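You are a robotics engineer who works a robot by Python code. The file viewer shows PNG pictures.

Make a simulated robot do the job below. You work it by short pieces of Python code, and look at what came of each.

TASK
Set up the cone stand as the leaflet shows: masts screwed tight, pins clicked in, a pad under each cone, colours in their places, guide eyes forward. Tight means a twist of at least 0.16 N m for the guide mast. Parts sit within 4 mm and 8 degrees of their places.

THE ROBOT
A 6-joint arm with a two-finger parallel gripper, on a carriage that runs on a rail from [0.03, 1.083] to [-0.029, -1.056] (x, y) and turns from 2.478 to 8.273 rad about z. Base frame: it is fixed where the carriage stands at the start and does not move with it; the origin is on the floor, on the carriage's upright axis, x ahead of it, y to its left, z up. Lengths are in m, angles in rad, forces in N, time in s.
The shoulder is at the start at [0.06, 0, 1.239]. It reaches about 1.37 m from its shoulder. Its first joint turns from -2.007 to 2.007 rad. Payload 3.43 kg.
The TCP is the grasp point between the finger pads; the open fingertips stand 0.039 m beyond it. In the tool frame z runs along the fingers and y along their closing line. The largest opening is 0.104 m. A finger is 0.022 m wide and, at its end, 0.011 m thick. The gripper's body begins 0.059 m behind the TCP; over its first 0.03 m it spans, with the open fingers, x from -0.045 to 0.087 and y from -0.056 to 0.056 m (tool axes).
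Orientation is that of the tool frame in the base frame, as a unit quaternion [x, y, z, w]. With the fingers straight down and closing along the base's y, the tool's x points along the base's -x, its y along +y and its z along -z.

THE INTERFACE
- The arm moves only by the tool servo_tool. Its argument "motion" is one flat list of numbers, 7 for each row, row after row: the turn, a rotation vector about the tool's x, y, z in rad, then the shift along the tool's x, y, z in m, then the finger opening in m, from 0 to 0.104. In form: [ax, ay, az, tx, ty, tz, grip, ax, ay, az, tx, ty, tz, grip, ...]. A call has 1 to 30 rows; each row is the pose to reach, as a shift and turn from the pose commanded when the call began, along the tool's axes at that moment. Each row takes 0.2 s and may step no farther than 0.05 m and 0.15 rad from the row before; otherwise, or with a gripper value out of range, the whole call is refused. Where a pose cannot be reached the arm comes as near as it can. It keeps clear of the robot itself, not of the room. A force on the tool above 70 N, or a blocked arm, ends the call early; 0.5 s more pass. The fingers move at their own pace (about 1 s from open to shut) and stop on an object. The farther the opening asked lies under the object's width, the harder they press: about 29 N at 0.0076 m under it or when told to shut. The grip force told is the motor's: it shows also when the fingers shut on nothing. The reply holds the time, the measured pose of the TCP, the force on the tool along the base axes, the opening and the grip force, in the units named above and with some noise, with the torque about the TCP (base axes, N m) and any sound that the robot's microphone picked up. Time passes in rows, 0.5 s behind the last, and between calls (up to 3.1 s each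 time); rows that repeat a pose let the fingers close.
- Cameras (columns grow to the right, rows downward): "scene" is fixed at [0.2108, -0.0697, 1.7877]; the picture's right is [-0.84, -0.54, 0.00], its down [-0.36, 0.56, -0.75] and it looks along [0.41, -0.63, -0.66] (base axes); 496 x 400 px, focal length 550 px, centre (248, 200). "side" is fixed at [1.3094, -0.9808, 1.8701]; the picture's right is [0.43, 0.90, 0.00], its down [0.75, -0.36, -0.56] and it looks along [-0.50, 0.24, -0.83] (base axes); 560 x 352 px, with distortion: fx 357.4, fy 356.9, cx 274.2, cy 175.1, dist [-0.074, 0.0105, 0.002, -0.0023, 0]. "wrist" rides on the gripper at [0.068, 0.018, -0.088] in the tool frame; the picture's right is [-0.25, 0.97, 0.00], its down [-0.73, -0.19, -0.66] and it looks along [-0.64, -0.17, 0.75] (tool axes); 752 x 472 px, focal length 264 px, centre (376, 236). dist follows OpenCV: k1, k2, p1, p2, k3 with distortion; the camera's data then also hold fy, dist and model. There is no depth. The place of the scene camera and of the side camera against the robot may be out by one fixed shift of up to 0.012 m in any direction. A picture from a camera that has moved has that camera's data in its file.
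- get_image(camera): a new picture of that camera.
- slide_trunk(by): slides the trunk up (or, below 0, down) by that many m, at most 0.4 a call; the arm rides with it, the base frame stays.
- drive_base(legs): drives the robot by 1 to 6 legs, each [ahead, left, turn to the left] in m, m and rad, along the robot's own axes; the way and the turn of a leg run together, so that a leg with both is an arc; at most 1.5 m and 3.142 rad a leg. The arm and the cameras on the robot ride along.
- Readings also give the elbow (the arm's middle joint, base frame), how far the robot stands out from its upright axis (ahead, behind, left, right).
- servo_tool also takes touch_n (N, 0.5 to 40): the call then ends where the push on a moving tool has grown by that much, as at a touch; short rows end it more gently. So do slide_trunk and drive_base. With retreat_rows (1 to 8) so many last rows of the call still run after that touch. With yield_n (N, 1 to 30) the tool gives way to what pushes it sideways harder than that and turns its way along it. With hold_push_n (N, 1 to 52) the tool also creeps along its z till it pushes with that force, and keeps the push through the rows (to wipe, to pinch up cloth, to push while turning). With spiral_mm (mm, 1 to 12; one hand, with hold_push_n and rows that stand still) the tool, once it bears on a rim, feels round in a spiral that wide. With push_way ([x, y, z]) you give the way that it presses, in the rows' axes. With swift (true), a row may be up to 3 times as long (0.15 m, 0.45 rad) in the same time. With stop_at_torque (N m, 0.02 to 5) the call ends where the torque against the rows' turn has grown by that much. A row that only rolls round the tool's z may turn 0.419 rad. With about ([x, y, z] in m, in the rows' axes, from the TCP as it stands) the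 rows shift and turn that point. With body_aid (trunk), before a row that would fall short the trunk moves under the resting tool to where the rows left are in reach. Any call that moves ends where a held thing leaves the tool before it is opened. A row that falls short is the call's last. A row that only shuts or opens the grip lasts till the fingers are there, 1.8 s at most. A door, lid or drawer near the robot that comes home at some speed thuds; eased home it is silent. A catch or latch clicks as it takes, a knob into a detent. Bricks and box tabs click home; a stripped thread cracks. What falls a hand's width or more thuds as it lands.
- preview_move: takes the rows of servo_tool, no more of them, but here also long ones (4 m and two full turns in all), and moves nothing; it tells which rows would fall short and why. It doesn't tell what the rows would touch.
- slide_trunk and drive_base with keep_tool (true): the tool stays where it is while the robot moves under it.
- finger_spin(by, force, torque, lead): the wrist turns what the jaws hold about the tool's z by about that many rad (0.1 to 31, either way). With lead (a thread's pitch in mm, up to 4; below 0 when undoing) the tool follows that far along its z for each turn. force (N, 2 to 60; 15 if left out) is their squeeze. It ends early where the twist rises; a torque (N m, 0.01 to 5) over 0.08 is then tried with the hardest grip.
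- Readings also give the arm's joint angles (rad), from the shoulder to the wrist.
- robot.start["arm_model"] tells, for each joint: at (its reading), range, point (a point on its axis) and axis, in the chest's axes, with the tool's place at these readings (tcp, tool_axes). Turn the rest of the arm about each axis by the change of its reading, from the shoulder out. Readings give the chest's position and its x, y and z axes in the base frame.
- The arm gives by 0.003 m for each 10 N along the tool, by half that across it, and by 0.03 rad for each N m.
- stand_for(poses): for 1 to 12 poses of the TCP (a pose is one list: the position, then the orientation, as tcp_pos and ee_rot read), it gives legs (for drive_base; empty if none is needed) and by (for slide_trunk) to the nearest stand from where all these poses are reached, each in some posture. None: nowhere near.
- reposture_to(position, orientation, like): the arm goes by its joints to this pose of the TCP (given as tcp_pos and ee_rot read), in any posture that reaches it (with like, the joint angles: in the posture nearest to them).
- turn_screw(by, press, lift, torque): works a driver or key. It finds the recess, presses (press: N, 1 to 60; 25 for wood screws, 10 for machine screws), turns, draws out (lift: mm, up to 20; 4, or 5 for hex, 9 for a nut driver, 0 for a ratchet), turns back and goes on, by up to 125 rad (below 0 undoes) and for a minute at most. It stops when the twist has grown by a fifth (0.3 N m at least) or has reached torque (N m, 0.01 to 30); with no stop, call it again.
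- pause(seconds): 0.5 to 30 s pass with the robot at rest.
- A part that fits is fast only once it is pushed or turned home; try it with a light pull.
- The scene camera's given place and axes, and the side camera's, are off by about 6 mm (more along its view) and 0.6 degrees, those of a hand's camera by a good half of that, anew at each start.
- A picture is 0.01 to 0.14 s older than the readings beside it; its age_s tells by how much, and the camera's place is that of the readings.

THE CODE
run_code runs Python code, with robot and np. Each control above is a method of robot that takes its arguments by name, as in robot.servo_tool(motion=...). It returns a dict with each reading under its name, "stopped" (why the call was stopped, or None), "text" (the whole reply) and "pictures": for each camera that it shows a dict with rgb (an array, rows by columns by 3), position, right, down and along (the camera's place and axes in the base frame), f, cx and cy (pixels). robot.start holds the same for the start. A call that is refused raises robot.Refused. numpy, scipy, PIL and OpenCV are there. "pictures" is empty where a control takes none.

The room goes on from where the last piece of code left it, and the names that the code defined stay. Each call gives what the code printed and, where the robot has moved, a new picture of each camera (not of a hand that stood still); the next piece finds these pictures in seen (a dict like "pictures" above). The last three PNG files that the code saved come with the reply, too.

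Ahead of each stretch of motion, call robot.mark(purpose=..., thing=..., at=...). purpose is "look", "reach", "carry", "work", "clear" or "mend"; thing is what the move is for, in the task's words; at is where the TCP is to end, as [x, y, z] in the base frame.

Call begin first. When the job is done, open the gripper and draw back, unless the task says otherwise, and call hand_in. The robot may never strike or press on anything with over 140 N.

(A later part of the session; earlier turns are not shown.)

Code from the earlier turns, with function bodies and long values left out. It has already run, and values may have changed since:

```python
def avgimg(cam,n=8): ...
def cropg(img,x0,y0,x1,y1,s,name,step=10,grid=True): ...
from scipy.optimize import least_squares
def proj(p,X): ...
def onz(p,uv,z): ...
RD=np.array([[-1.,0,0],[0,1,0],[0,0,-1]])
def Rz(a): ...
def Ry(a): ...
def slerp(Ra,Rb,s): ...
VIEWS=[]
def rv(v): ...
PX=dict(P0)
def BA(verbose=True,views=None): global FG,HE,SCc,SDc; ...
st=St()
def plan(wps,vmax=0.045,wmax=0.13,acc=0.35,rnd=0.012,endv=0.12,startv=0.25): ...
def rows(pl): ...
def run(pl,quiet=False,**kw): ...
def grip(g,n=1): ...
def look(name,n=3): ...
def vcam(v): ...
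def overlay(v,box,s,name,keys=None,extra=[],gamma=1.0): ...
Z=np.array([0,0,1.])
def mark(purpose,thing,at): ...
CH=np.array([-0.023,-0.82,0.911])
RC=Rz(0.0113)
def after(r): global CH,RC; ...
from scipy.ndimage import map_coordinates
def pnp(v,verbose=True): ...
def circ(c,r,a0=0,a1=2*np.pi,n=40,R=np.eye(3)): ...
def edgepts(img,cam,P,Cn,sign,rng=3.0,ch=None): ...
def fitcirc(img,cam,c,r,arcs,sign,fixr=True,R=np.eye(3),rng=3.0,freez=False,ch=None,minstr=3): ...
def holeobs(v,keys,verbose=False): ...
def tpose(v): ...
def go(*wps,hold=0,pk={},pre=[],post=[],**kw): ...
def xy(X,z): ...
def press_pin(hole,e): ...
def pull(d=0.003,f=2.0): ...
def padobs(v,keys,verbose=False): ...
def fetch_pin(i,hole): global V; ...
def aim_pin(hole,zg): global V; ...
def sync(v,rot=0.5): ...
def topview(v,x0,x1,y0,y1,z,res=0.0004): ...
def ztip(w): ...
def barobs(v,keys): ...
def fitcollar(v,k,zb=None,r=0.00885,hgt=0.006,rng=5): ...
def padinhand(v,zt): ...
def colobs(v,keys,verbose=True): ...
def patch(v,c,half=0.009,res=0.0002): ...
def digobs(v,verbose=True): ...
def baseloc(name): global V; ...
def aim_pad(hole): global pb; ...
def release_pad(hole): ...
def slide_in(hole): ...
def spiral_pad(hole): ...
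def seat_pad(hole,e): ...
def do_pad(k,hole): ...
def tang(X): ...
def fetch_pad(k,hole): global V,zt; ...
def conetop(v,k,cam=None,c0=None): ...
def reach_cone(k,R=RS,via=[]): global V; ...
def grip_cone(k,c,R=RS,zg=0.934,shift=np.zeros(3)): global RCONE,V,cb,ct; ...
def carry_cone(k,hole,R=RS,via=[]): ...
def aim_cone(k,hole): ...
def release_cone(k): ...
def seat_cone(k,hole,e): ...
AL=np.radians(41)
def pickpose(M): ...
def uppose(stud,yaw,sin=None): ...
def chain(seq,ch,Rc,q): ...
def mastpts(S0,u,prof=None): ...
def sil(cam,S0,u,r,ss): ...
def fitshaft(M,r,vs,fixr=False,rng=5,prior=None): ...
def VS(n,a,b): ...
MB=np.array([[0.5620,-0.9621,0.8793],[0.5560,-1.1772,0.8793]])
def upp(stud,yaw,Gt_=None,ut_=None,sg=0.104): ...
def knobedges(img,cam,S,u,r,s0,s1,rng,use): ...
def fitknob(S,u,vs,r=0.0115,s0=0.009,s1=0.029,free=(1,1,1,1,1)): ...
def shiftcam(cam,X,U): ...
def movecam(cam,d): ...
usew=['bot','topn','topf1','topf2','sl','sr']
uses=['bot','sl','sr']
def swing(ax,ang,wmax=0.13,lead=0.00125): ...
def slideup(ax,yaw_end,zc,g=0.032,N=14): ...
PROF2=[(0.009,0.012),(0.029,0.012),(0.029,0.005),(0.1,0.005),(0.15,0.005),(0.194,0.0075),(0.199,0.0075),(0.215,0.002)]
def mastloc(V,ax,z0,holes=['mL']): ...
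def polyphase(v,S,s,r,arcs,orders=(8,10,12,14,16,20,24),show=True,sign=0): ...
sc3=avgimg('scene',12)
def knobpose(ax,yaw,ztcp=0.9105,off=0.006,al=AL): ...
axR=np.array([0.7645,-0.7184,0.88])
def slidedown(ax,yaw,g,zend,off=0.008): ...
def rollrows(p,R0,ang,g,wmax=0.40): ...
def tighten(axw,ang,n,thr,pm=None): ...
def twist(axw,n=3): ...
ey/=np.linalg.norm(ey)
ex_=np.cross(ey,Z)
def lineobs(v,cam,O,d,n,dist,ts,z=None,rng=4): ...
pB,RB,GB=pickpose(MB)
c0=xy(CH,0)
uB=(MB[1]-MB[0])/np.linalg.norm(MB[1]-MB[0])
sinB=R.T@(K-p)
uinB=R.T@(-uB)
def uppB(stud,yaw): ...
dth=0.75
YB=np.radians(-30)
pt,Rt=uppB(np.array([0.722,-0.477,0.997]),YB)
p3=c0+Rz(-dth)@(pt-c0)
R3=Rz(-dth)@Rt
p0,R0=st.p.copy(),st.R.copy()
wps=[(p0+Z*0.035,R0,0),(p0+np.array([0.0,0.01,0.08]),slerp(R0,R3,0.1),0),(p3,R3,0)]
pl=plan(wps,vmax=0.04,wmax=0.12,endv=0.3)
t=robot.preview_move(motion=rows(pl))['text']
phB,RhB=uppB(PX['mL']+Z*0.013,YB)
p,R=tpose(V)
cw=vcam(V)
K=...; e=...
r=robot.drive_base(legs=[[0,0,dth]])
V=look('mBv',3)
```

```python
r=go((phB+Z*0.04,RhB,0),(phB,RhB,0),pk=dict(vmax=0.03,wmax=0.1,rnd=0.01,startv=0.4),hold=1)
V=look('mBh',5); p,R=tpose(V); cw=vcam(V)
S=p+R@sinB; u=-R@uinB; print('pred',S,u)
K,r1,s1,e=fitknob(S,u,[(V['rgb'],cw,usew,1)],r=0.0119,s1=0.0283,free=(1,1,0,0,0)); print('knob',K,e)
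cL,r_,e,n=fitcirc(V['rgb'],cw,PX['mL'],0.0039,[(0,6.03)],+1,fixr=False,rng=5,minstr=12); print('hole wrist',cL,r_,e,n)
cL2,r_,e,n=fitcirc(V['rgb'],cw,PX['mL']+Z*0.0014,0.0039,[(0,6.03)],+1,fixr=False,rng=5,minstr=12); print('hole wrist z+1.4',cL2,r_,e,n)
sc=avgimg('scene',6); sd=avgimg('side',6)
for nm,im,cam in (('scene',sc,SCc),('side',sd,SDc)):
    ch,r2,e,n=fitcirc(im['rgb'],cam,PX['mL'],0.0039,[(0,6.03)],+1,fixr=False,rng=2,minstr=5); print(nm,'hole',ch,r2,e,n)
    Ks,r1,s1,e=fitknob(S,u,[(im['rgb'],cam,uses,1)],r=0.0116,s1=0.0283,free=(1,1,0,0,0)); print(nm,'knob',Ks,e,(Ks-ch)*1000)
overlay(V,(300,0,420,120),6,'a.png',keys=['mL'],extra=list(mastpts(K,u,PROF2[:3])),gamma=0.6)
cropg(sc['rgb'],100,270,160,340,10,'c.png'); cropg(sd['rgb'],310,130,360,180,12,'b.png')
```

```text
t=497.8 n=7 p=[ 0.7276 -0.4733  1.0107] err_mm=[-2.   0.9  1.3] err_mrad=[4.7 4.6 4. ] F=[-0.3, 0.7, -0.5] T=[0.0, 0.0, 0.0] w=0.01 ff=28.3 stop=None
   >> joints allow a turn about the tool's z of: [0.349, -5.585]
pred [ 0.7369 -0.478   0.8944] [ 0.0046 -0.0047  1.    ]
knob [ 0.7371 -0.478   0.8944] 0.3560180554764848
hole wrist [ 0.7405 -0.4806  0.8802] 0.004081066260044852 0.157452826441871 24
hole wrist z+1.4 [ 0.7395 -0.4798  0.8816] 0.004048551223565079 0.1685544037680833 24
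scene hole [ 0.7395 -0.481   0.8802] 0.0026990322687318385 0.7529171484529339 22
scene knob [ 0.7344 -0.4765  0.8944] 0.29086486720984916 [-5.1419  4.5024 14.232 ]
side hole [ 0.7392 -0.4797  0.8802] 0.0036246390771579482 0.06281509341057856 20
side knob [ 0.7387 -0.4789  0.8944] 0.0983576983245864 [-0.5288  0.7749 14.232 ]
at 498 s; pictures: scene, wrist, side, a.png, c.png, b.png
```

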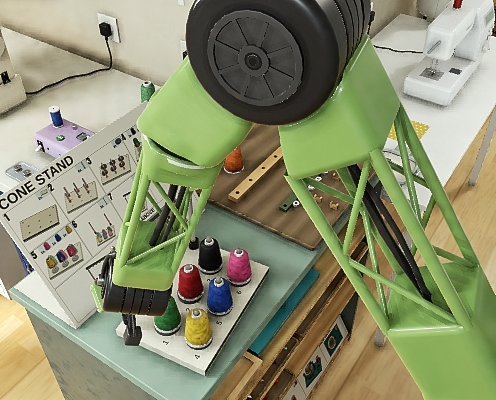

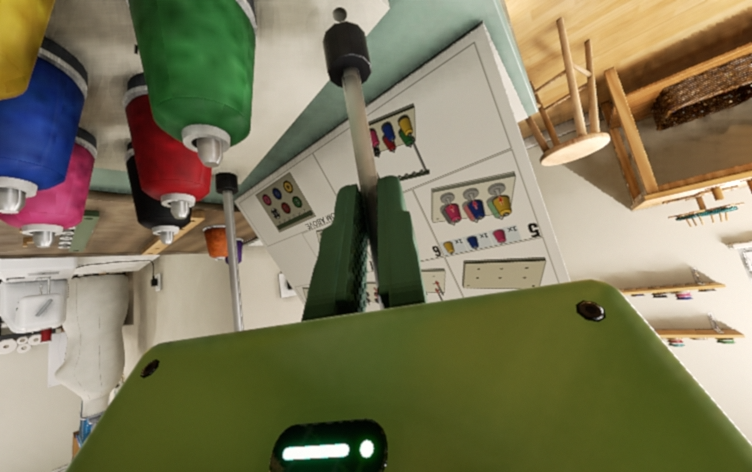

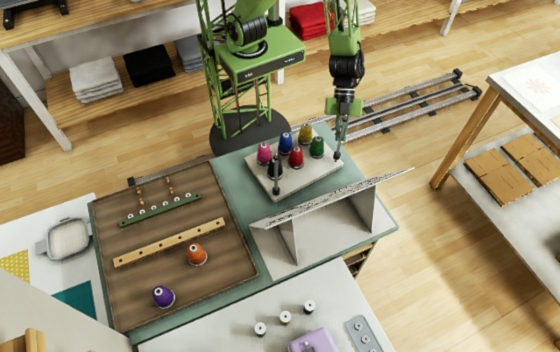

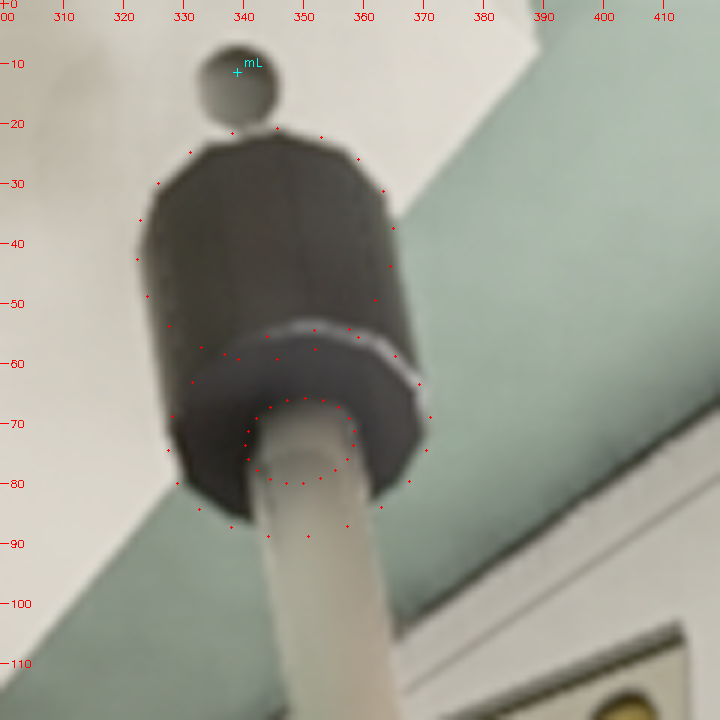

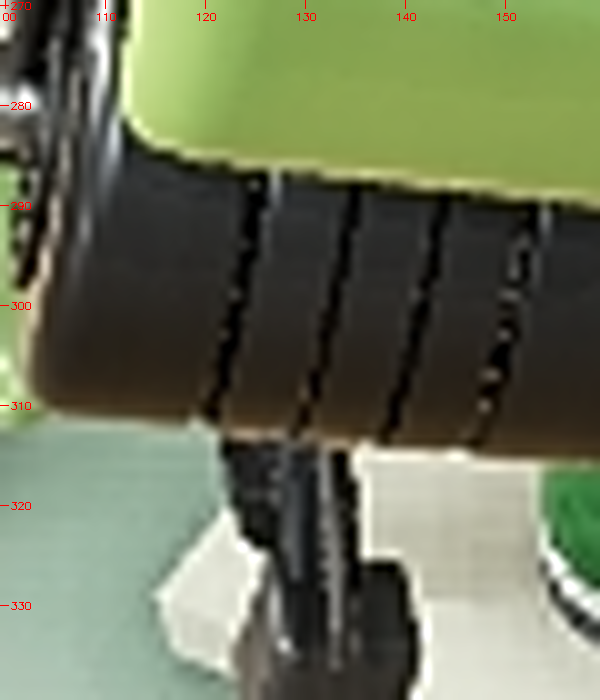

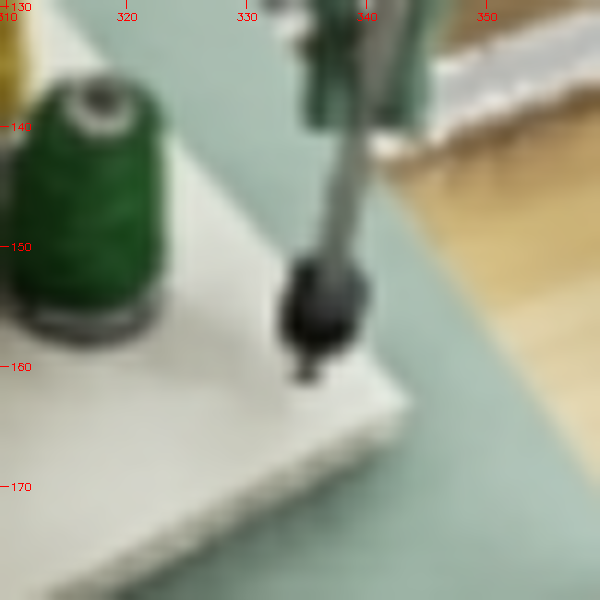

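```python
dR=rv(np.array([-0.0033,-0.0032,0])); Rn=dR@st.R
d=np.array([0.0019,-0.0016,0])+(K-p)-dR@(K-p)
pn=st.p+d
mark('carry','guide mast (second) into its hole',pn-Z*0.016)
r=run([(st.p+d*0.6-Z*0.003,slerp(st.R,Rn,0.6),0),(pn-Z*0.007,Rn,0),(pn-Z*0.0095,Rn,0),(pn-Z*0.010,Rn,0)])
K0,p_0,R_0=K.copy(),p.copy(),R.copy(); sinB2=R_0.T@(K0-p_0)
V=look('mBi',4); p,R=tpose(V); S=p+R@sinB2; u=-R@uinB; print('stud',S,'moved',(S-K0)*1000,'u',u)
```

```text
t=499.1 n=4 p=[ 0.7308 -0.4742  0.999 ] err_mm=[-0.2  1.1 -0.3] err_mrad=[-0.5  3.9  4.5] F=[1.1, -0.9, -0.7] T=[-0.01, -0.01, 0.03] w=0.01 ff=29.1 stop=None
   >> joints allow a turn about the tool's z of: [0.175, -5.76]
stud [ 0.7408 -0.48    0.8828] moved [  3.7195  -1.9529 -11.6064] u [0.0007 0.0038 1.    ]
at 499 s; pictures: scene, wrist, side
```

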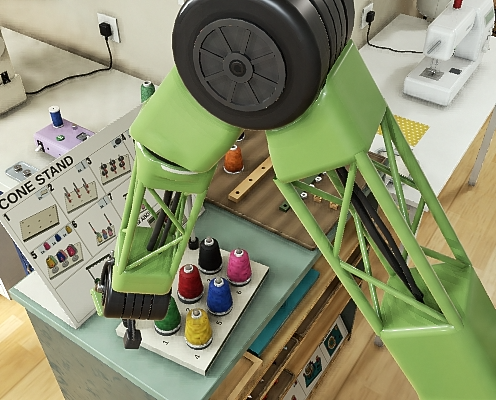

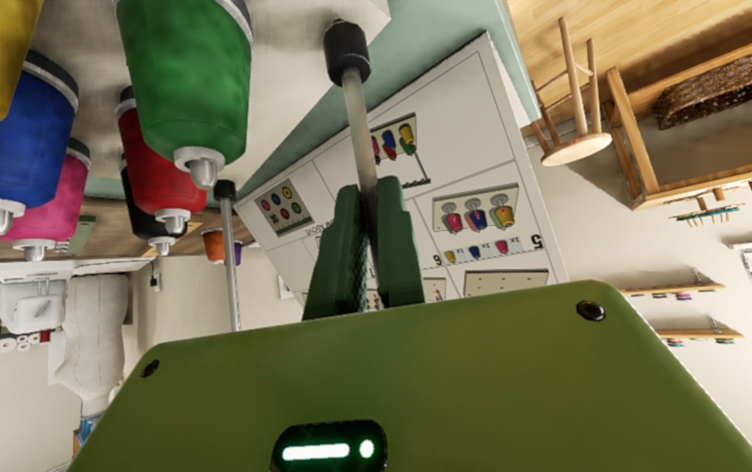

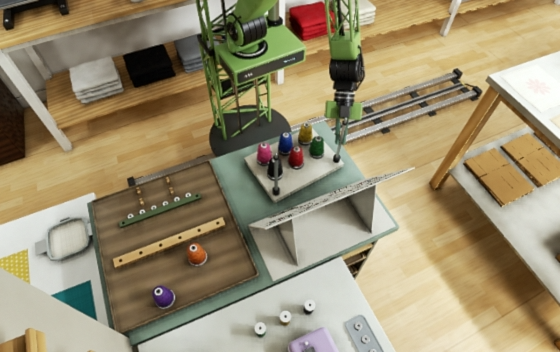

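```python
mark('work','guide mast (second): seat its threaded end in the hole',st.p-Z*0.006)
pw=[float(x) for x in st.R.T@(-Z)]
r=run([(st.p,st.R,0)]*3,hold_push_n=8,spiral_mm=3,push_way=pw)
V=look('mBj',4); p,R=tpose(V); S=p+R@sinB2; u=-R@uinB; print('stud',S,'u',u)
K,r1,s1,e=fitknob(S,u,[(V['rgb'],vcam(V),usew,1)],r=0.0119,s1=0.0283,free=(1,1,0,0,0)); print('knob',K,e)
sd=avgimg('side',6); cropg(sd['rgb'],310,130,360,180,12,'b.png')
```

```text
t=504.3 n=3 p=[ 0.7289 -0.4736  0.9934] err_mm=[-2.1  1.7 -6. ] err_mrad=[-4.   0.3  0.5] F=[1.0, 0.3, 0.4] T=[0.0, -0.05, 0.01] w=0.01 ff=28.9 stop=stopped in row 3: it sank and bears again, or is held from two sides; the commanded pose is now the measured one
   >> mean force: [0.16, 0.58, 6.42]
   >> joints allow a turn about the tool's z of: [0.175, -5.76]
   >> the tool went since the first touch: [-0.0024, 0.0, -0.0053]
   >> stopped in row 3: it sank and bears again, or is held from two sides; the commanded pose is now the measured one
stud [ 0.7393 -0.4798  0.8772] u [-0.0029  0.0073  1.    ]
knob [ 0.739  -0.4796  0.8772] 0.2887782416822977
at 504 s; pictures: scene, wrist, side, b.png
```

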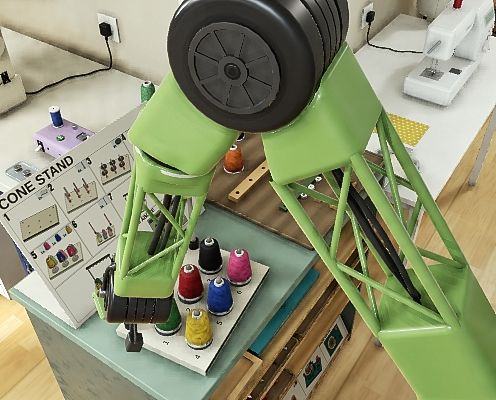

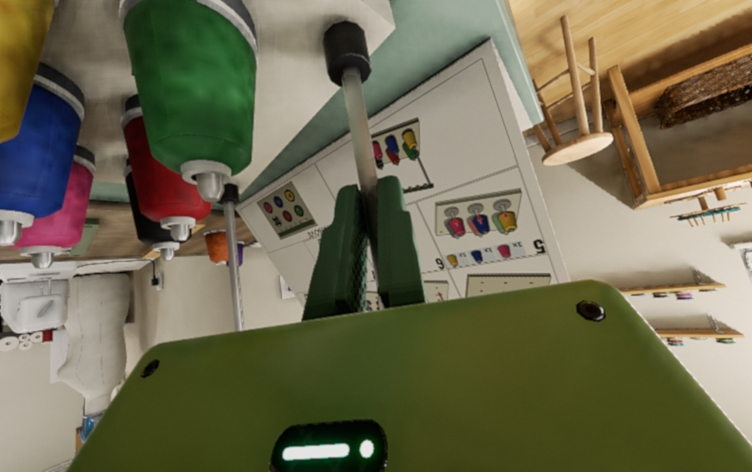

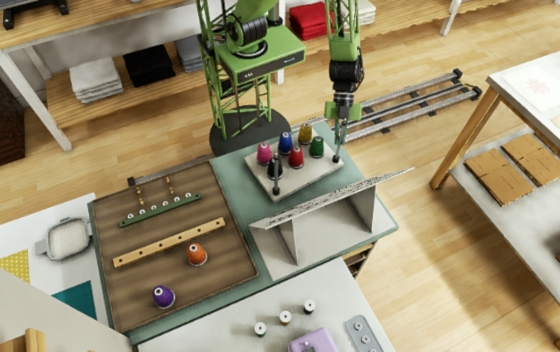

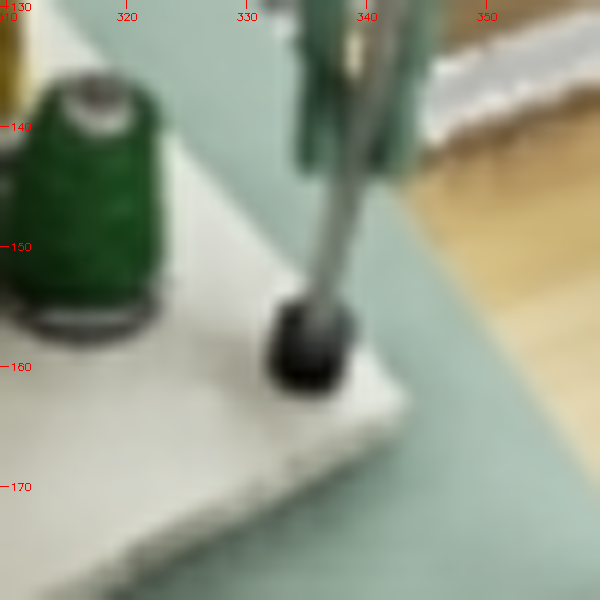

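```python
st.R=st.mR
axL=np.array([0.7391,-0.4797,0.8772]); p0,R0=st.p.copy(),st.R.copy()
cor=np.cross(u,Z)*0.8; ang=-np.radians(88); n=15
ww=np.minimum(1,np.minimum((np.arange(n)+1)/3.,(n-np.arange(n))/3.)); s=np.cumsum(ww)/ww.sum()
pl=[]
for i,t in enumerate(s):
    Q=Rz(ang*t)@rv(cor*min(1,(i+1)/3)); pl.append((axL+Q@(p0-axL)+Z*0.00125*ang*t/2/np.pi,Q@R0,0))
t=robot.preview_move(motion=rows(pl))['text']; print(t)
if 'every row' in t:
    mark('work','guide mast (second): start its thread',pl[-1][0])
    pw=[float(x) for x in st.R.T@(-Z)]
    r=run(pl+[pl[-1]],hold_push_n=4,push_way=pw)
    print(r['text']); st.R=pl[-1][1]
    V=look('mBk'); p,R=tpose(V); S=p+R@sinB2; u=-R@uinB; print('stud',S,'u',u)
```

```text
every row is in reach
t=507.8 n=16 p=[ 0.7435 -0.4696  0.9932] err_mm=[-0.6  0.   0.1] err_mrad=[ 4.6  2.7 -3.5] F=[-9.8, 2.6, 4.1] T=[0.13, 0.37, -0.09] w=0.01 ff=29.2 stop=None
   >> joints allow a turn about the tool's z of: [0.349, -5.585]
t: 507.8
tcp_pos: [0.7432, -0.4705, 0.9933]
ee_rot: [0.804, 0.482, -0.3, 0.179]
contact_force: [-9.8, 2.6, 4.1]
wrist_torque: [0.13, 0.37, -0.09]
width: 0.01
finger_force: 29.2
joint angles: [-0.141, 0.698, 0.0, 1.834, -0.572, 1.182, 2.646]
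elbow: [0.5131, -0.4097, 1.5048]
joints allow a turn about the tool's z of: [0.349, -5.585]
trunk travel left (down, up): [-0.622, 0.368]
robot x, y, heading: [-0.0147, -0.509, 0.064]
stands out: [0.907, 0.3, 1.828, 0.786]
chest position: [-0.0146, -0.5087, 1.0066]
chest axes: [[0.998, 0.0634, 0.0002], [-0.0634, 0.998, 0.0], [-0.0002, 0.0, 1.0]]
stud [ 0.738  -0.4793  0.877 ] u [ 0.0042 -0.0039  1.    ]
at 508 s; pictures: scene, wrist, side
```

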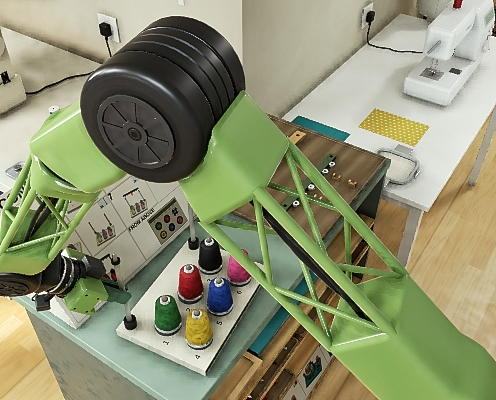

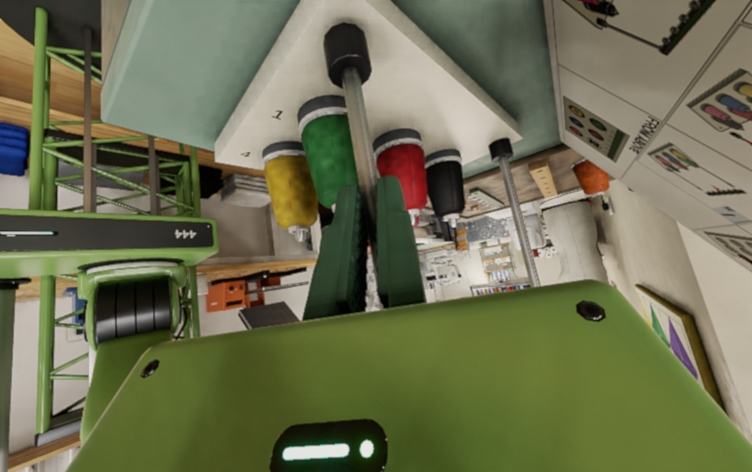

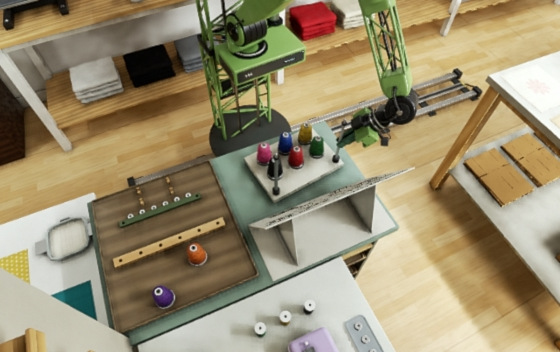

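```python
p0=st.p.copy(); d=np.array([-0.0015,0.0004,0.0014])
mark('work','guide mast (second): light pull to check the thread',p0+d)
r=run([(p0+d*np.array([0.7,0.7,0.3]),st.R,0),(p0+d,st.R,0),(p0+d,st.R,0),(p0+d,st.R,0)])
V=look('mBl'); p,R=tpose(V); S=p+R@sinB2; u=-R@uinB; print('stud',S,'u',u)
```

```text
t=508.7 n=4 p=[ 0.7432 -0.4694  0.9933] err_mm=[ 1.2 -0.2 -1.3] err_mrad=[ 6.2  2.1 -3.1] F=[0.4, 0.3, -2.7] T=[0.09, 0.0, 0.01] w=0.01 ff=28.9 stop=None
   >> mean force: [0.29, -0.49, -2.88]
   >> joints allow a turn about the tool's z of: [0.349, -5.585]
stud [ 0.7378 -0.479   0.877 ] u [ 0.0036 -0.0055  1.    ]
at 509 s; pictures: scene, wrist, side
```

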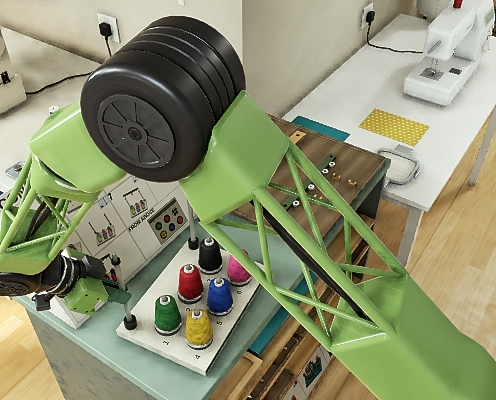

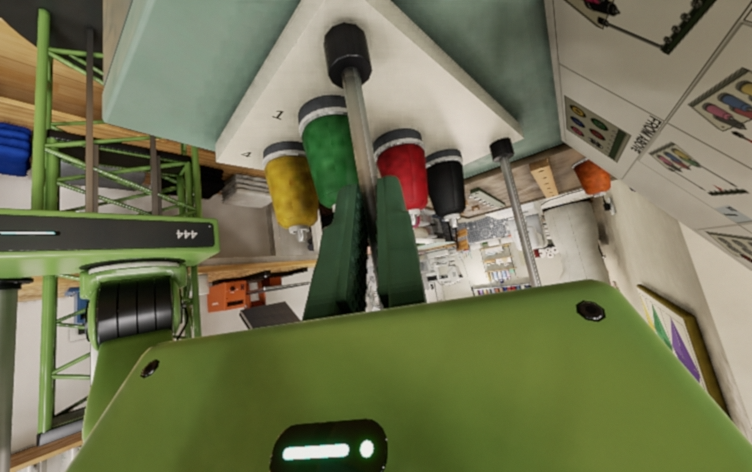

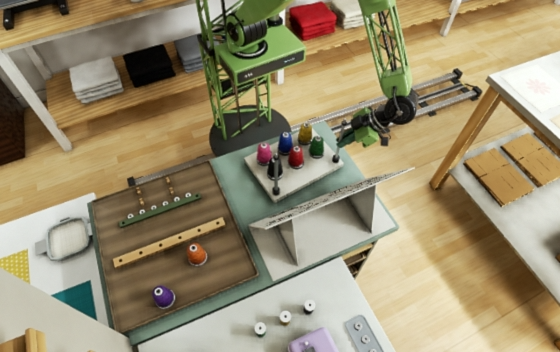

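```python
axL=np.array([0.7384,-0.4797,0.88])
def slideup2(ax,yaw_end,zc,g=0.032):
    p0,R0=st.p.copy(),st.R.copy(); G0=p0+R0@np.array([0,0,0.0164]); y0=np.arctan2(R0[1,2],R0[0,2]); dy=(yaw_end-y0+np.pi)%(2*np.pi)-np.pi
    w=[(p0+Z*0.012,R0,g)]
    for t,h in [(0.08,G0[2]+0.04)]+[(t,G0[2]+0.04+(zc-G0[2]-0.04)*t) for t in (0.3,0.55,0.8,1.0)]:
        R=Rz(y0+dy*t)@RD@Ry(-AL*(1-t)); zz=0.0164+(0.008-0.0164)*t
        w.append((xy(ax,h)-R@np.array([0,0,zz]),R,g))
    return w
w=slideup2(axL,np.radians(-65),0.8755+0.1965)
mark('reach','guide mast (second): its collar from above',w[-1][0])
p1=st.p-Z*0.0008
r=go(*w,pre=[(p1,st.R,0),(p1,st.R,0.032)],pk=dict(vmax=0.03,wmax=0.11,rnd=0.005),hold=1)
V=look('mBt',5); p,R=tpose(V); print(p,R[:,2]); 
K,C=mastloc(V,axL,0.875,holes=[])
overlay(V,(340,70,410,260),6,'a.png',extra=list(mastpts(xy(axL,0.875),Z,PROF2)),gamma=0.6)
```

```text
t=512.5 n=17 p=[ 0.7388 -0.4793  1.0783] err_mm=[ 0.4  0.4 -1.7] err_mrad=[-1.2 -5.   2.8] F=[0.4, 1.1, 0.6] T=[-0.02, 0.01, -0.01] w=0.0323 ff=0.0 stop=None
   >> joints allow a turn about the tool's z of: [1.745, -4.189]
[ 0.7388 -0.4793  1.0783] [ 0.005  -0.0011 -1.    ]
knob [ 0.7386 -0.4795  0.875 ] 0.12343595692747932
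collar top [ 0.7387 -0.4788  1.074 ] 0.007727375814643758 0.7175642060211352 23
collar [ 0.7387 -0.4785  0.875 ] 0.007634920366918028 0.19935434881581093 0.10399285835347144
at 512 s; pictures: scene, wrist, side, a.png
```

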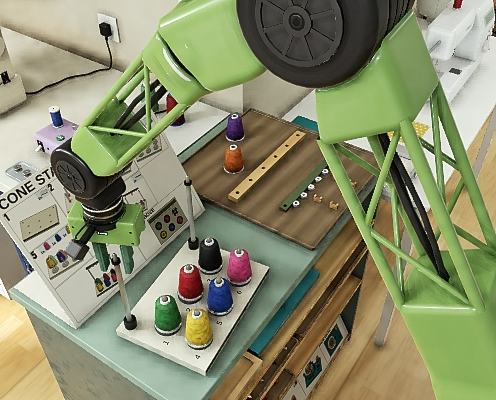

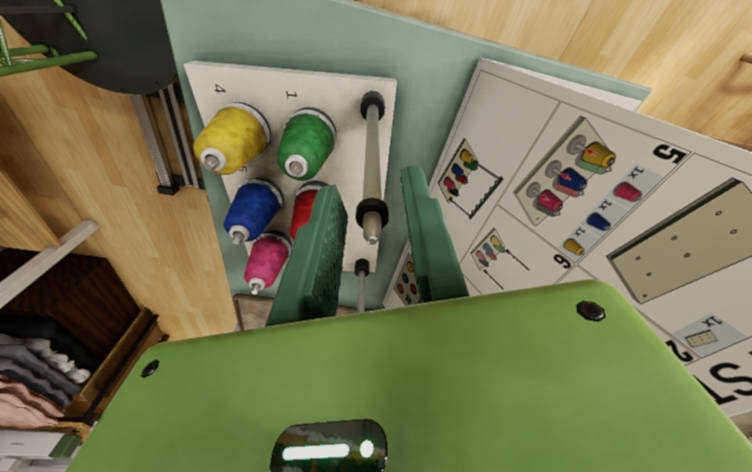

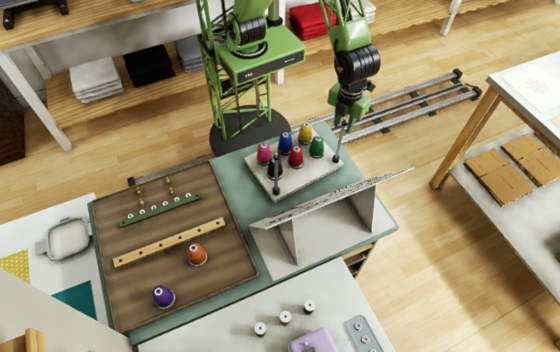

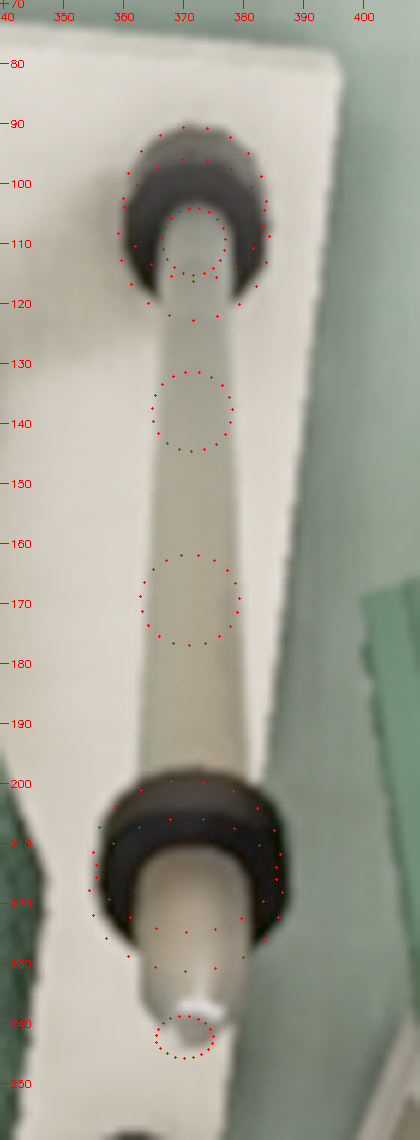

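```python
mark('work','guide mast (second): screw it down',st.p-Z*0.003)
r=robot.finger_spin(by=17,force=29,torque=0.08,lead=1.25)
st.R=after(r); st.g=r['width']; print(r['stopped'])
V=look('mBs',5); print(st.p)
cw=vcam(V)
for z0 in (0.875,0.872):
    C,r1,s1,e2=fitknob(xy(axL,z0),Z,[(V['rgb'],cw,['bot','topn','sl','sr','topf1','topf2'],1)],r=0.00765,s0=0.194,s1=0.199,free=(1,1,0,0,0)); print('collar',C,round(e2,2))
```

```text
t: 566.5
tcp_pos: [0.7365, -0.4811, 1.0741]
ee_rot: [0.937, 0.349, 0.0, 0.002]
contact_force: [0.0, -0.2, 0.4]
mean force: [0.11, -0.24, -0.09]
wrist_torque: [-0.02, 0.02, -0.02]
width: 0.0245
finger_force: 0.1
joint angles: [0.024, 0.468, 0.0, 1.948, -0.003, 0.724, 2.468]
elbow: [0.3992, -0.4931, 1.6037]
trunk travel left (down, up): [-0.622, 0.368]
robot x, y, heading: [-0.0147, -0.5091, 0.064]
stands out: [0.843, 0.3, 1.828, 0.786]
chest position: [-0.0144, -0.5088, 1.0066]
chest axes: [[0.998, 0.0633, 0.0], [-0.0633, 0.998, 0.0], [0.0, 0.0, 1.0]]
fingers rolled: 17.0
strokes: 6
None
[ 0.7382 -0.4797  1.0748]
collar [ 0.7392 -0.4796  0.875 ] 0.49
collar [ 0.7373 -0.4804  0.872 ] 0.28
at 567 s; pictures: scene, wrist, side
```

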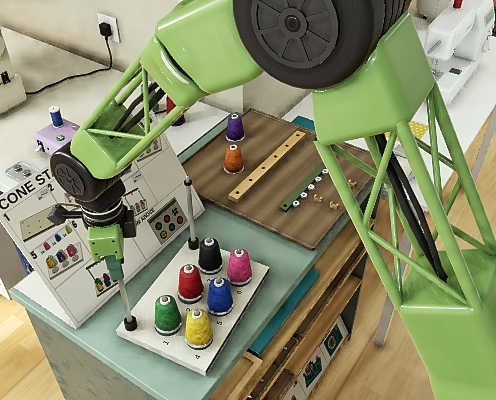

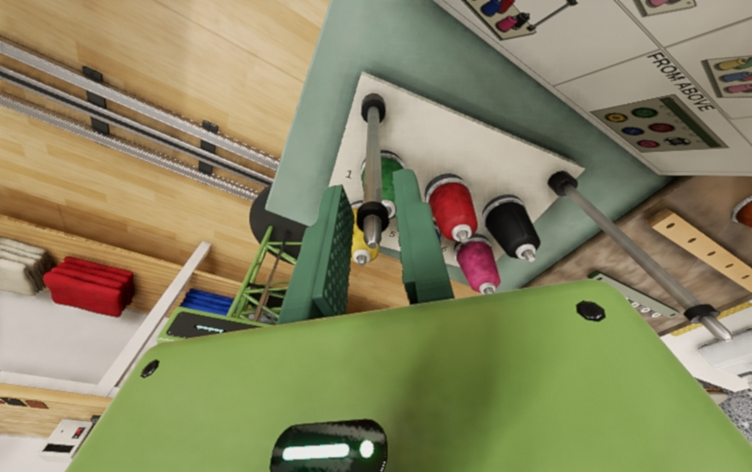

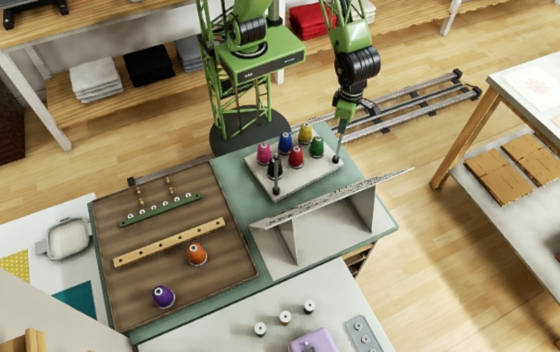

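```python
scn=avgimg('scene',12)
def imshift(a,b,box):
    x0,y0,x1,y1=box; A=a.astype(np.float32).mean(2); B=b.astype(np.float32).mean(2); yy,xx=np.mgrid[y0:y1,x0:x1]
    T=A[y0:y1,x0:x1]
    def f(x): return (map_coordinates(B,[yy+x[1],xx+x[0]],order=3)*x[2]+x[3]-T).ravel()
    return least_squares(f,[0,0,1,0]).x[:2]
for nm,box in (('d1',(160,336,170,347)),('d4',(192,351,202,362)),('cornerL',(112,326,122,340)),('corner4',(198,366,212,379)),('d6',(234,287,244,297)),('knobA',(186,238,197,252))):
    print(nm,imshift(sc3['rgb'],scn['rgb'],box).round(2))
hL,r2,e,n=fitcirc(sc3['rgb'],SCc,PX['mL'],0.0037,[(0,6.03)],+1,fixr=False,rng=2,minstr=5); print(hL,r2,e,n)
sh=imshift(sc3['rgb'],scn['rgb'],(112,326,122,340)); hLn=onz(SCc,proj(SCc,hL)[0]+sh,0.8802); print(hLn)
K,r1,s1,e=fitknob(xy(hLn,0.872),Z,[(scn['rgb'],SCc,['bot','sl','sr'],1)],r=0.0116,s1=0.0283,free=(1,0,1,1,0)); print(K,r1,e,'gap mm',(K[2]+0.009-0.8802)*1000)
K,r1,s1,e=fitknob(xy(hLn,0.872),Z,[(scn['rgb'],SCc,['bot','sl','sr'],1)],r=0.0115,s1=0.0283,free=(0,0,1,0,0)); print(K,r1,e,'gap mm',(K[2]+0.009-0.8802)*1000)
for nm,ax in (('mAt',axR),('mAs',axR),('mAs2',axR),('mBt',axL),('mBs',axL)):
    v=[x for x in VIEWS if x['name']==nm][-1]; v['d']=np.zeros(6); cw=vcam(v)
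    K,_,_,e=fitknob(xy(ax,0.873),Z,[(v['rgb'],cw,['bot','topn','sl','sr'],1)],r=0.0118,s1=0.0283,free=(1,1,0,0,0))
    C,_,_,e2=fitknob(xy(ax,0.873),Z,[(v['rgb'],cw,['bot','topn','sl','sr','topf1','topf2'],1)],r=0.00765,s0=0.194,s1=0.199,free=(1,1,0,0,0))
    print(nm,v['tp'][2],'knob',K[:2],'collar',C[:2],'collar px',proj(cw,C+Z*0.199).round(1))
cropg(scn['rgb'],105,295,160,345,14,'c.png')
```

```text
d1 [0.03 0.25]
d4 [0.15 0.  ]
cornerL [0.   0.12]
corner4 [0.51 0.37]
d6 [ 0.01 -0.05]
knobA [0.06 0.06]
[ 0.7394 -0.4798  0.8802] 0.0039031874626882317 0.10536264774374003 24
[ 0.7392 -0.4796  0.8802]
[ 0.7379 -0.4796  0.8726] 0.011748556384825765 0.09627377451413195 gap mm 1.4127221454750538
[ 0.7392 -0.4796  0.8708] 0.0115 0.30286906633380056 gap mm -0.3857895337888717
mAt 1.0790572630632145 knob [ 0.7646 -0.7184] collar [ 0.765  -0.7184] collar px [[371.  217.7]]
mAs 1.0755841297892204 knob [ 0.7634 -0.7189] collar [ 0.7642 -0.7185] collar px [[371.6 219. ]]
mAs2 1.0726400514222982 knob [ 0.763  -0.7187] collar [ 0.764  -0.7182] collar px [[369.2 223. ]]
mBt 1.0783218123750071 knob [ 0.7386 -0.4797] collar [ 0.739  -0.4798] collar px [[371.7 217. ]]
mBs 1.0748169814472288 knob [ 0.7372 -0.4805] collar [ 0.7379 -0.4802] collar px [[372.2 221.3]]
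at 567 s; pictures: c.png
```

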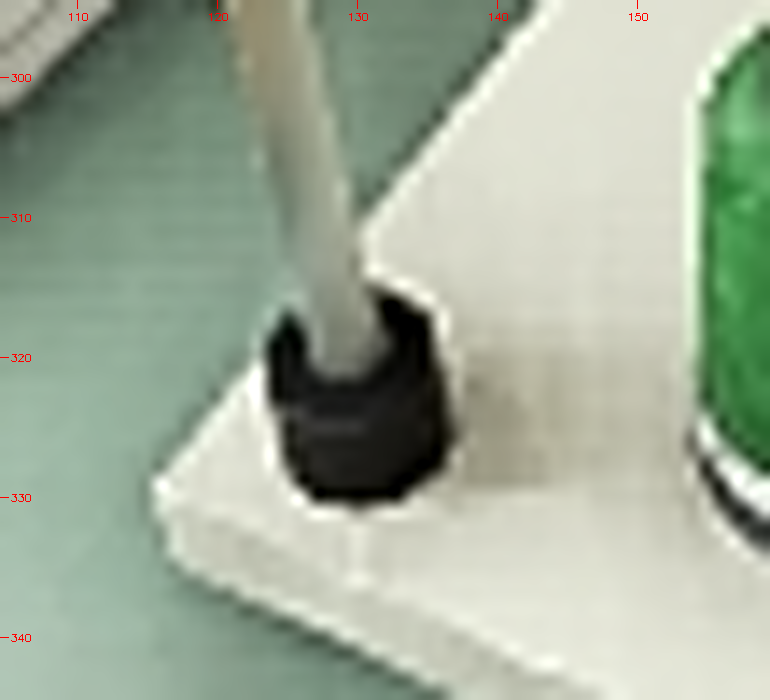

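```python
pc=st.p.copy(); R0=st.R.copy()
r=run([(pc,R0,0.0),(pc,R0,0.0)]+[(pc,R0@Rz(a),0) for a in (0.04,0.1,0.16,0.22,0.26)])
axm=st.mp.copy()
twist(axm,2)
V=look('mBs2',8)
for nm in ('mBt','mBs','mBs2'):
    v=[x for x in VIEWS if x['name']==nm][-1]; v['d']=np.zeros(6); cw=vcam(v)
    K,r1,s1,e=fitknob(xy(axL,0.872),Z,[(v['rgb'],cw,['bot','topn','sl','sr'],1)],r=0.0119,s1=0.0283,free=(1,1,0,0,0))
    print(nm,'yaw',np.degrees(np.arctan2(-v['tR'][1,0],-v['tR'][0,0])).round(1),polyphase(v,K,0.009,0.0117,[(-1.3,1.3)],orders=(12,)),polyphase(v,K,0.0283,0.0117,[(-1.2,1.2),(1.6,2.5),(-2.5,-1.6)],orders=(12,)))
```

```text
t=569.1 n=7 p=[ 0.7394 -0.4792  1.0737] err_mm=[ 1.3  0.5 -1.1] err_mrad=[0.9 3.5 4.9] F=[0.4, 0.6, -0.7] T=[0.01, -0.01, 0.11] w=0.0156 ff=28.7 stop=None
   >> joints allow a turn about the tool's z of: [0.175, -5.585]
twist [0.12 0.08] F [ 0.33 -0.12  0.33]
mBt yaw -64.8 {12: (np.float64(0.15), np.float64(17.0))} {12: (np.float64(0.253), np.float64(18.9))}
mBs yaw -139.0 {12: (np.float64(0.122), np.float64(5.1))} {12: (np.float64(0.121), np.float64(3.7))}
mBs2 yaw -153.7 {12: (np.float64(0.165), np.float64(2.2))} {12: (np.float64(0.206), np.float64(26.8))}
at 570 s; pictures: scene, wrist, side
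```

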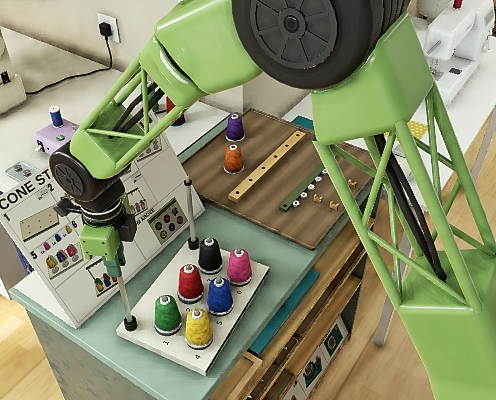

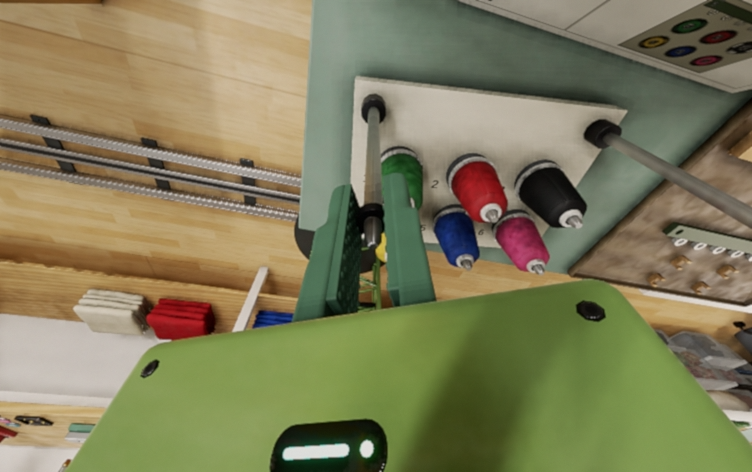

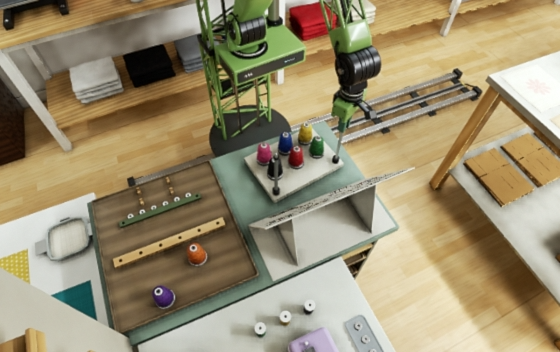

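```python
axL=np.array([0.7386,-0.4796,0.88]); YK=np.radians(-68)
p0,R0=st.p.copy(),st.R.copy(); yaw_now=np.arctan2(-R0[1,0],-R0[0,0]); roll=(YK-yaw_now)%(2*np.pi); print(roll)
w=slidedown(axL,YK,0.04,0.925)
mark('reach','guide mast (second): its knob, for more leverage',w[-1][0])
pre=[(p0,R0,0.04)]+[(p0,R0@Rz(-a),0.04) for a in np.array([0.15,0.5,0.9,1.2,1.35])*(roll-0.12)/1.35]
r=go(*w,pre=pre,pk=dict(vmax=0.035,wmax=0.11,rnd=0.006,startv=0.5),hold=1)
V=look('mBk1',6); p,R=tpose(V); cw=vcam(V)
K,r1,s1,e=fitknob(xy(axL,0.8728),Z,[(V['rgb'],cw,['bot','topn','sl','sr','topf1','topf2'],1)],r=0.0118,s1=0.0283,free=(1,1,1,0,0)); print(K,e,R.T@(K+Z*0.02-p))
O=K+Z*0.009; print('edge dist',np.round(lineobs(V,cw,O,ex_,ey,0.02,np.linspace(-0.02,0.015,30),rng=5),4))
overlay(V,(300,100,460,330),5,'a.png',extra=list(mastpts(K,Z,PROF2[:4]))+[O+0.02*ey+t*ex_ for t in np.linspace(-0.03,0.02,30)],gamma=0.6)
```

```text
1.4999908565724922
t=574.9 n=19 p=[ 0.738  -0.4736  0.9245] err_mm=[ 2.4 -1.4 -0.5] err_mrad=[0.7 3.7 1.1] F=[0.2, -0.6, -0.4] T=[-0.01, 0.04, 0.02] w=0.0395 ff=0.0 stop=None
   >> joints allow a turn about the tool's z of: [0.349, -5.585]
[ 0.7379 -0.48    0.8727] 0.29397310958016304 [ 0.0163 -0.0025  0.0279]
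edge dist [ 0.0199  0.0006 30.    ]
at 575 s; pictures: scene, wrist, side, a.png
```

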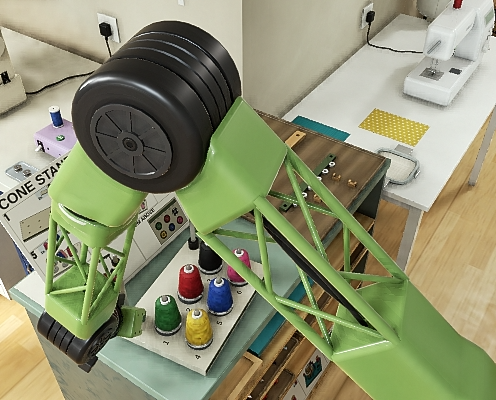

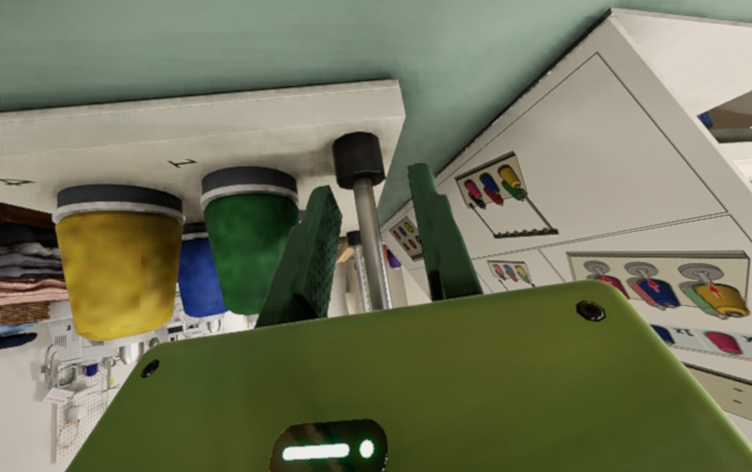

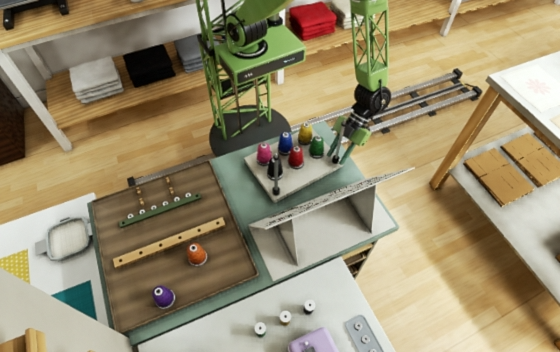

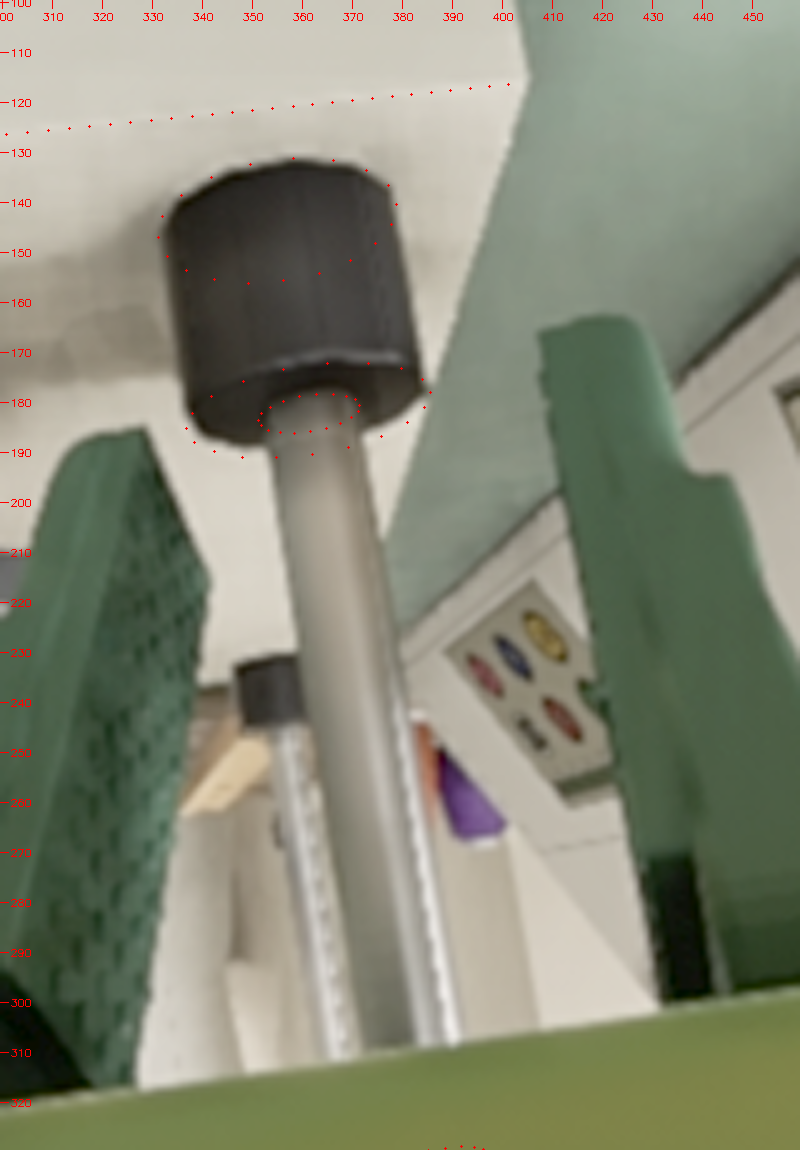

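```python
pk_=np.array([0.7353,-0.4735,0.9105])
mark('reach','guide mast (second): its knob',pk_)
r=go((pk_,st.R,0.036),pk=dict(vmax=0.006,startv=0.6,endv=0.3),touch_n=5)
V=look('mBk2',6); p,R=tpose(V); cw=vcam(V)
K,r1,s1,e=fitknob(xy(axL,0.8728),Z,[(V['rgb'],cw,['bot','topn','sl','sr','topf1','topf2'],1)],r=0.0118,s1=0.0283,free=(1,1,1,0,0)); print(K,e,R.T@(K+Z*0.02-p))
```

```text
t=576.8 n=4 p=[ 0.7362 -0.4737  0.9095] err_mm=[ 0.9 -0.2 -1. ] err_mrad=[1.2 3.2 0.1] F=[-0.1, -0.5, -0.3] T=[0.02, 0.0, -0.01] w=0.0364 ff=0.0 stop=None
   >> joints allow a turn about the tool's z of: [0.175, -5.585]
[ 0.7376 -0.4798  0.8731] 0.27196099251188866 [ 0.006  -0.0009  0.0164]
at 577 s; pictures: scene, wrist, side
```

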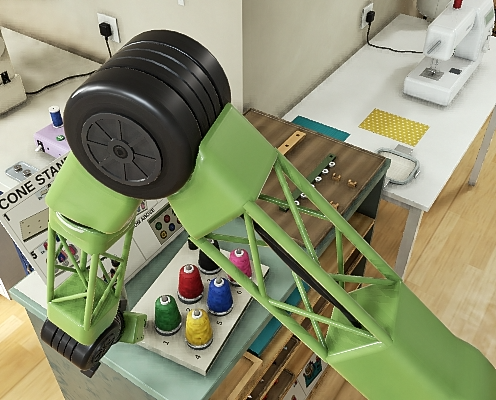

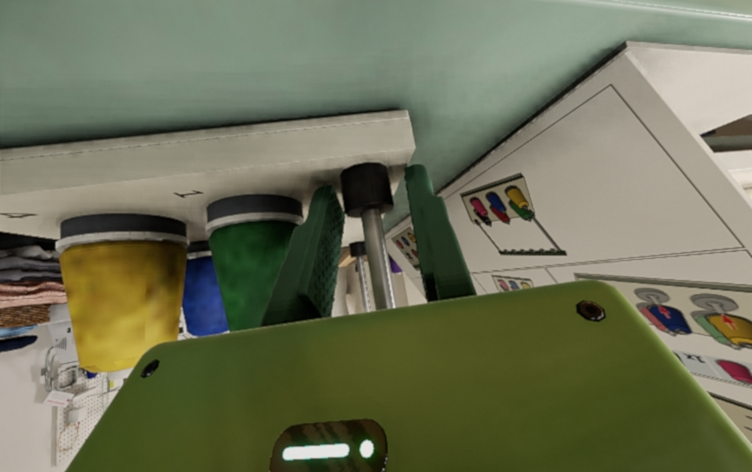

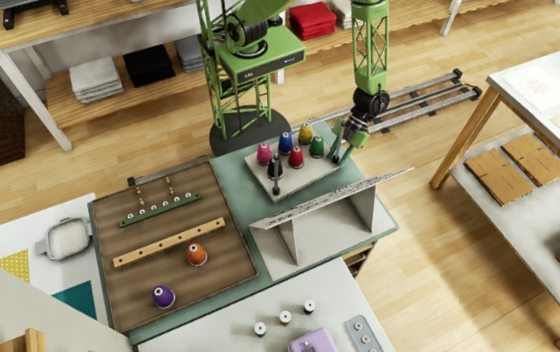

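```python
axK=xy(K,0.88)
r=grip(0.0,3)
T0=r['wrist_torque'][2]
V=look('mBk3',6)
mark('work','guide mast (second): tighten it by its knob',st.p)
r=tighten(axK,0.33,15,float(np.clip(0.27-T0,0.2,0.36)))
twist(axK,3)
V=look('mBk4',6)
for nm in ('mBk2','mBk3','mBk4'):
    v=[x for x in VIEWS if x['name']==nm][-1]; cw=vcam(v)
    K2,r1,s1,e=fitknob(xy(axK,0.873),Z,[(v['rgb'],cw,['bot','topn'],1)],r=0.0118,s1=0.0283,free=(1,1,0,0,0))
    print(nm,K2,polyphase(v,K2,0.009,0.0118,[(-1.1,1.1)],orders=(12,)))
```

```text
t=577.9 n=3 p=[ 0.7352 -0.4741  0.909 ] err_mm=[-0.1 -0.6 -1.5] err_mrad=[0.2 3.6 0.4] F=[-2.7, -1.9, 0.2] T=[0.0, -0.02, -0.01] w=0.025 ff=28.9 stop=None
   >> mean force: [-1.64, -1.02, -0.14]
   >> joints allow a turn about the tool's z of: [0.175, -5.585]
582.9 turned -0.249 stop stopped in row 13: the torque grew by the amount asked; the commanded pose is now the measured one F [0.0, -0.5, 1.0] T [-0.01, -0.01, -0.1] w 0.025 []
twist [-0.077 -0.058 -0.06 ] F [ 0.04 -0.09  0.36]
mBk2 [ 0.7378 -0.4801  0.873 ] {12: (np.float64(0.163), np.float64(2.0))}
mBk3 [ 0.7373 -0.4793  0.873 ] {12: (np.float64(0.199), np.float64(1.6))}
mBk4 [ 0.7379 -0.4808  0.873 ] {12: (np.float64(0.177), np.float64(16.9))}
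at 584 s; pictures: scene, wrist, side
```

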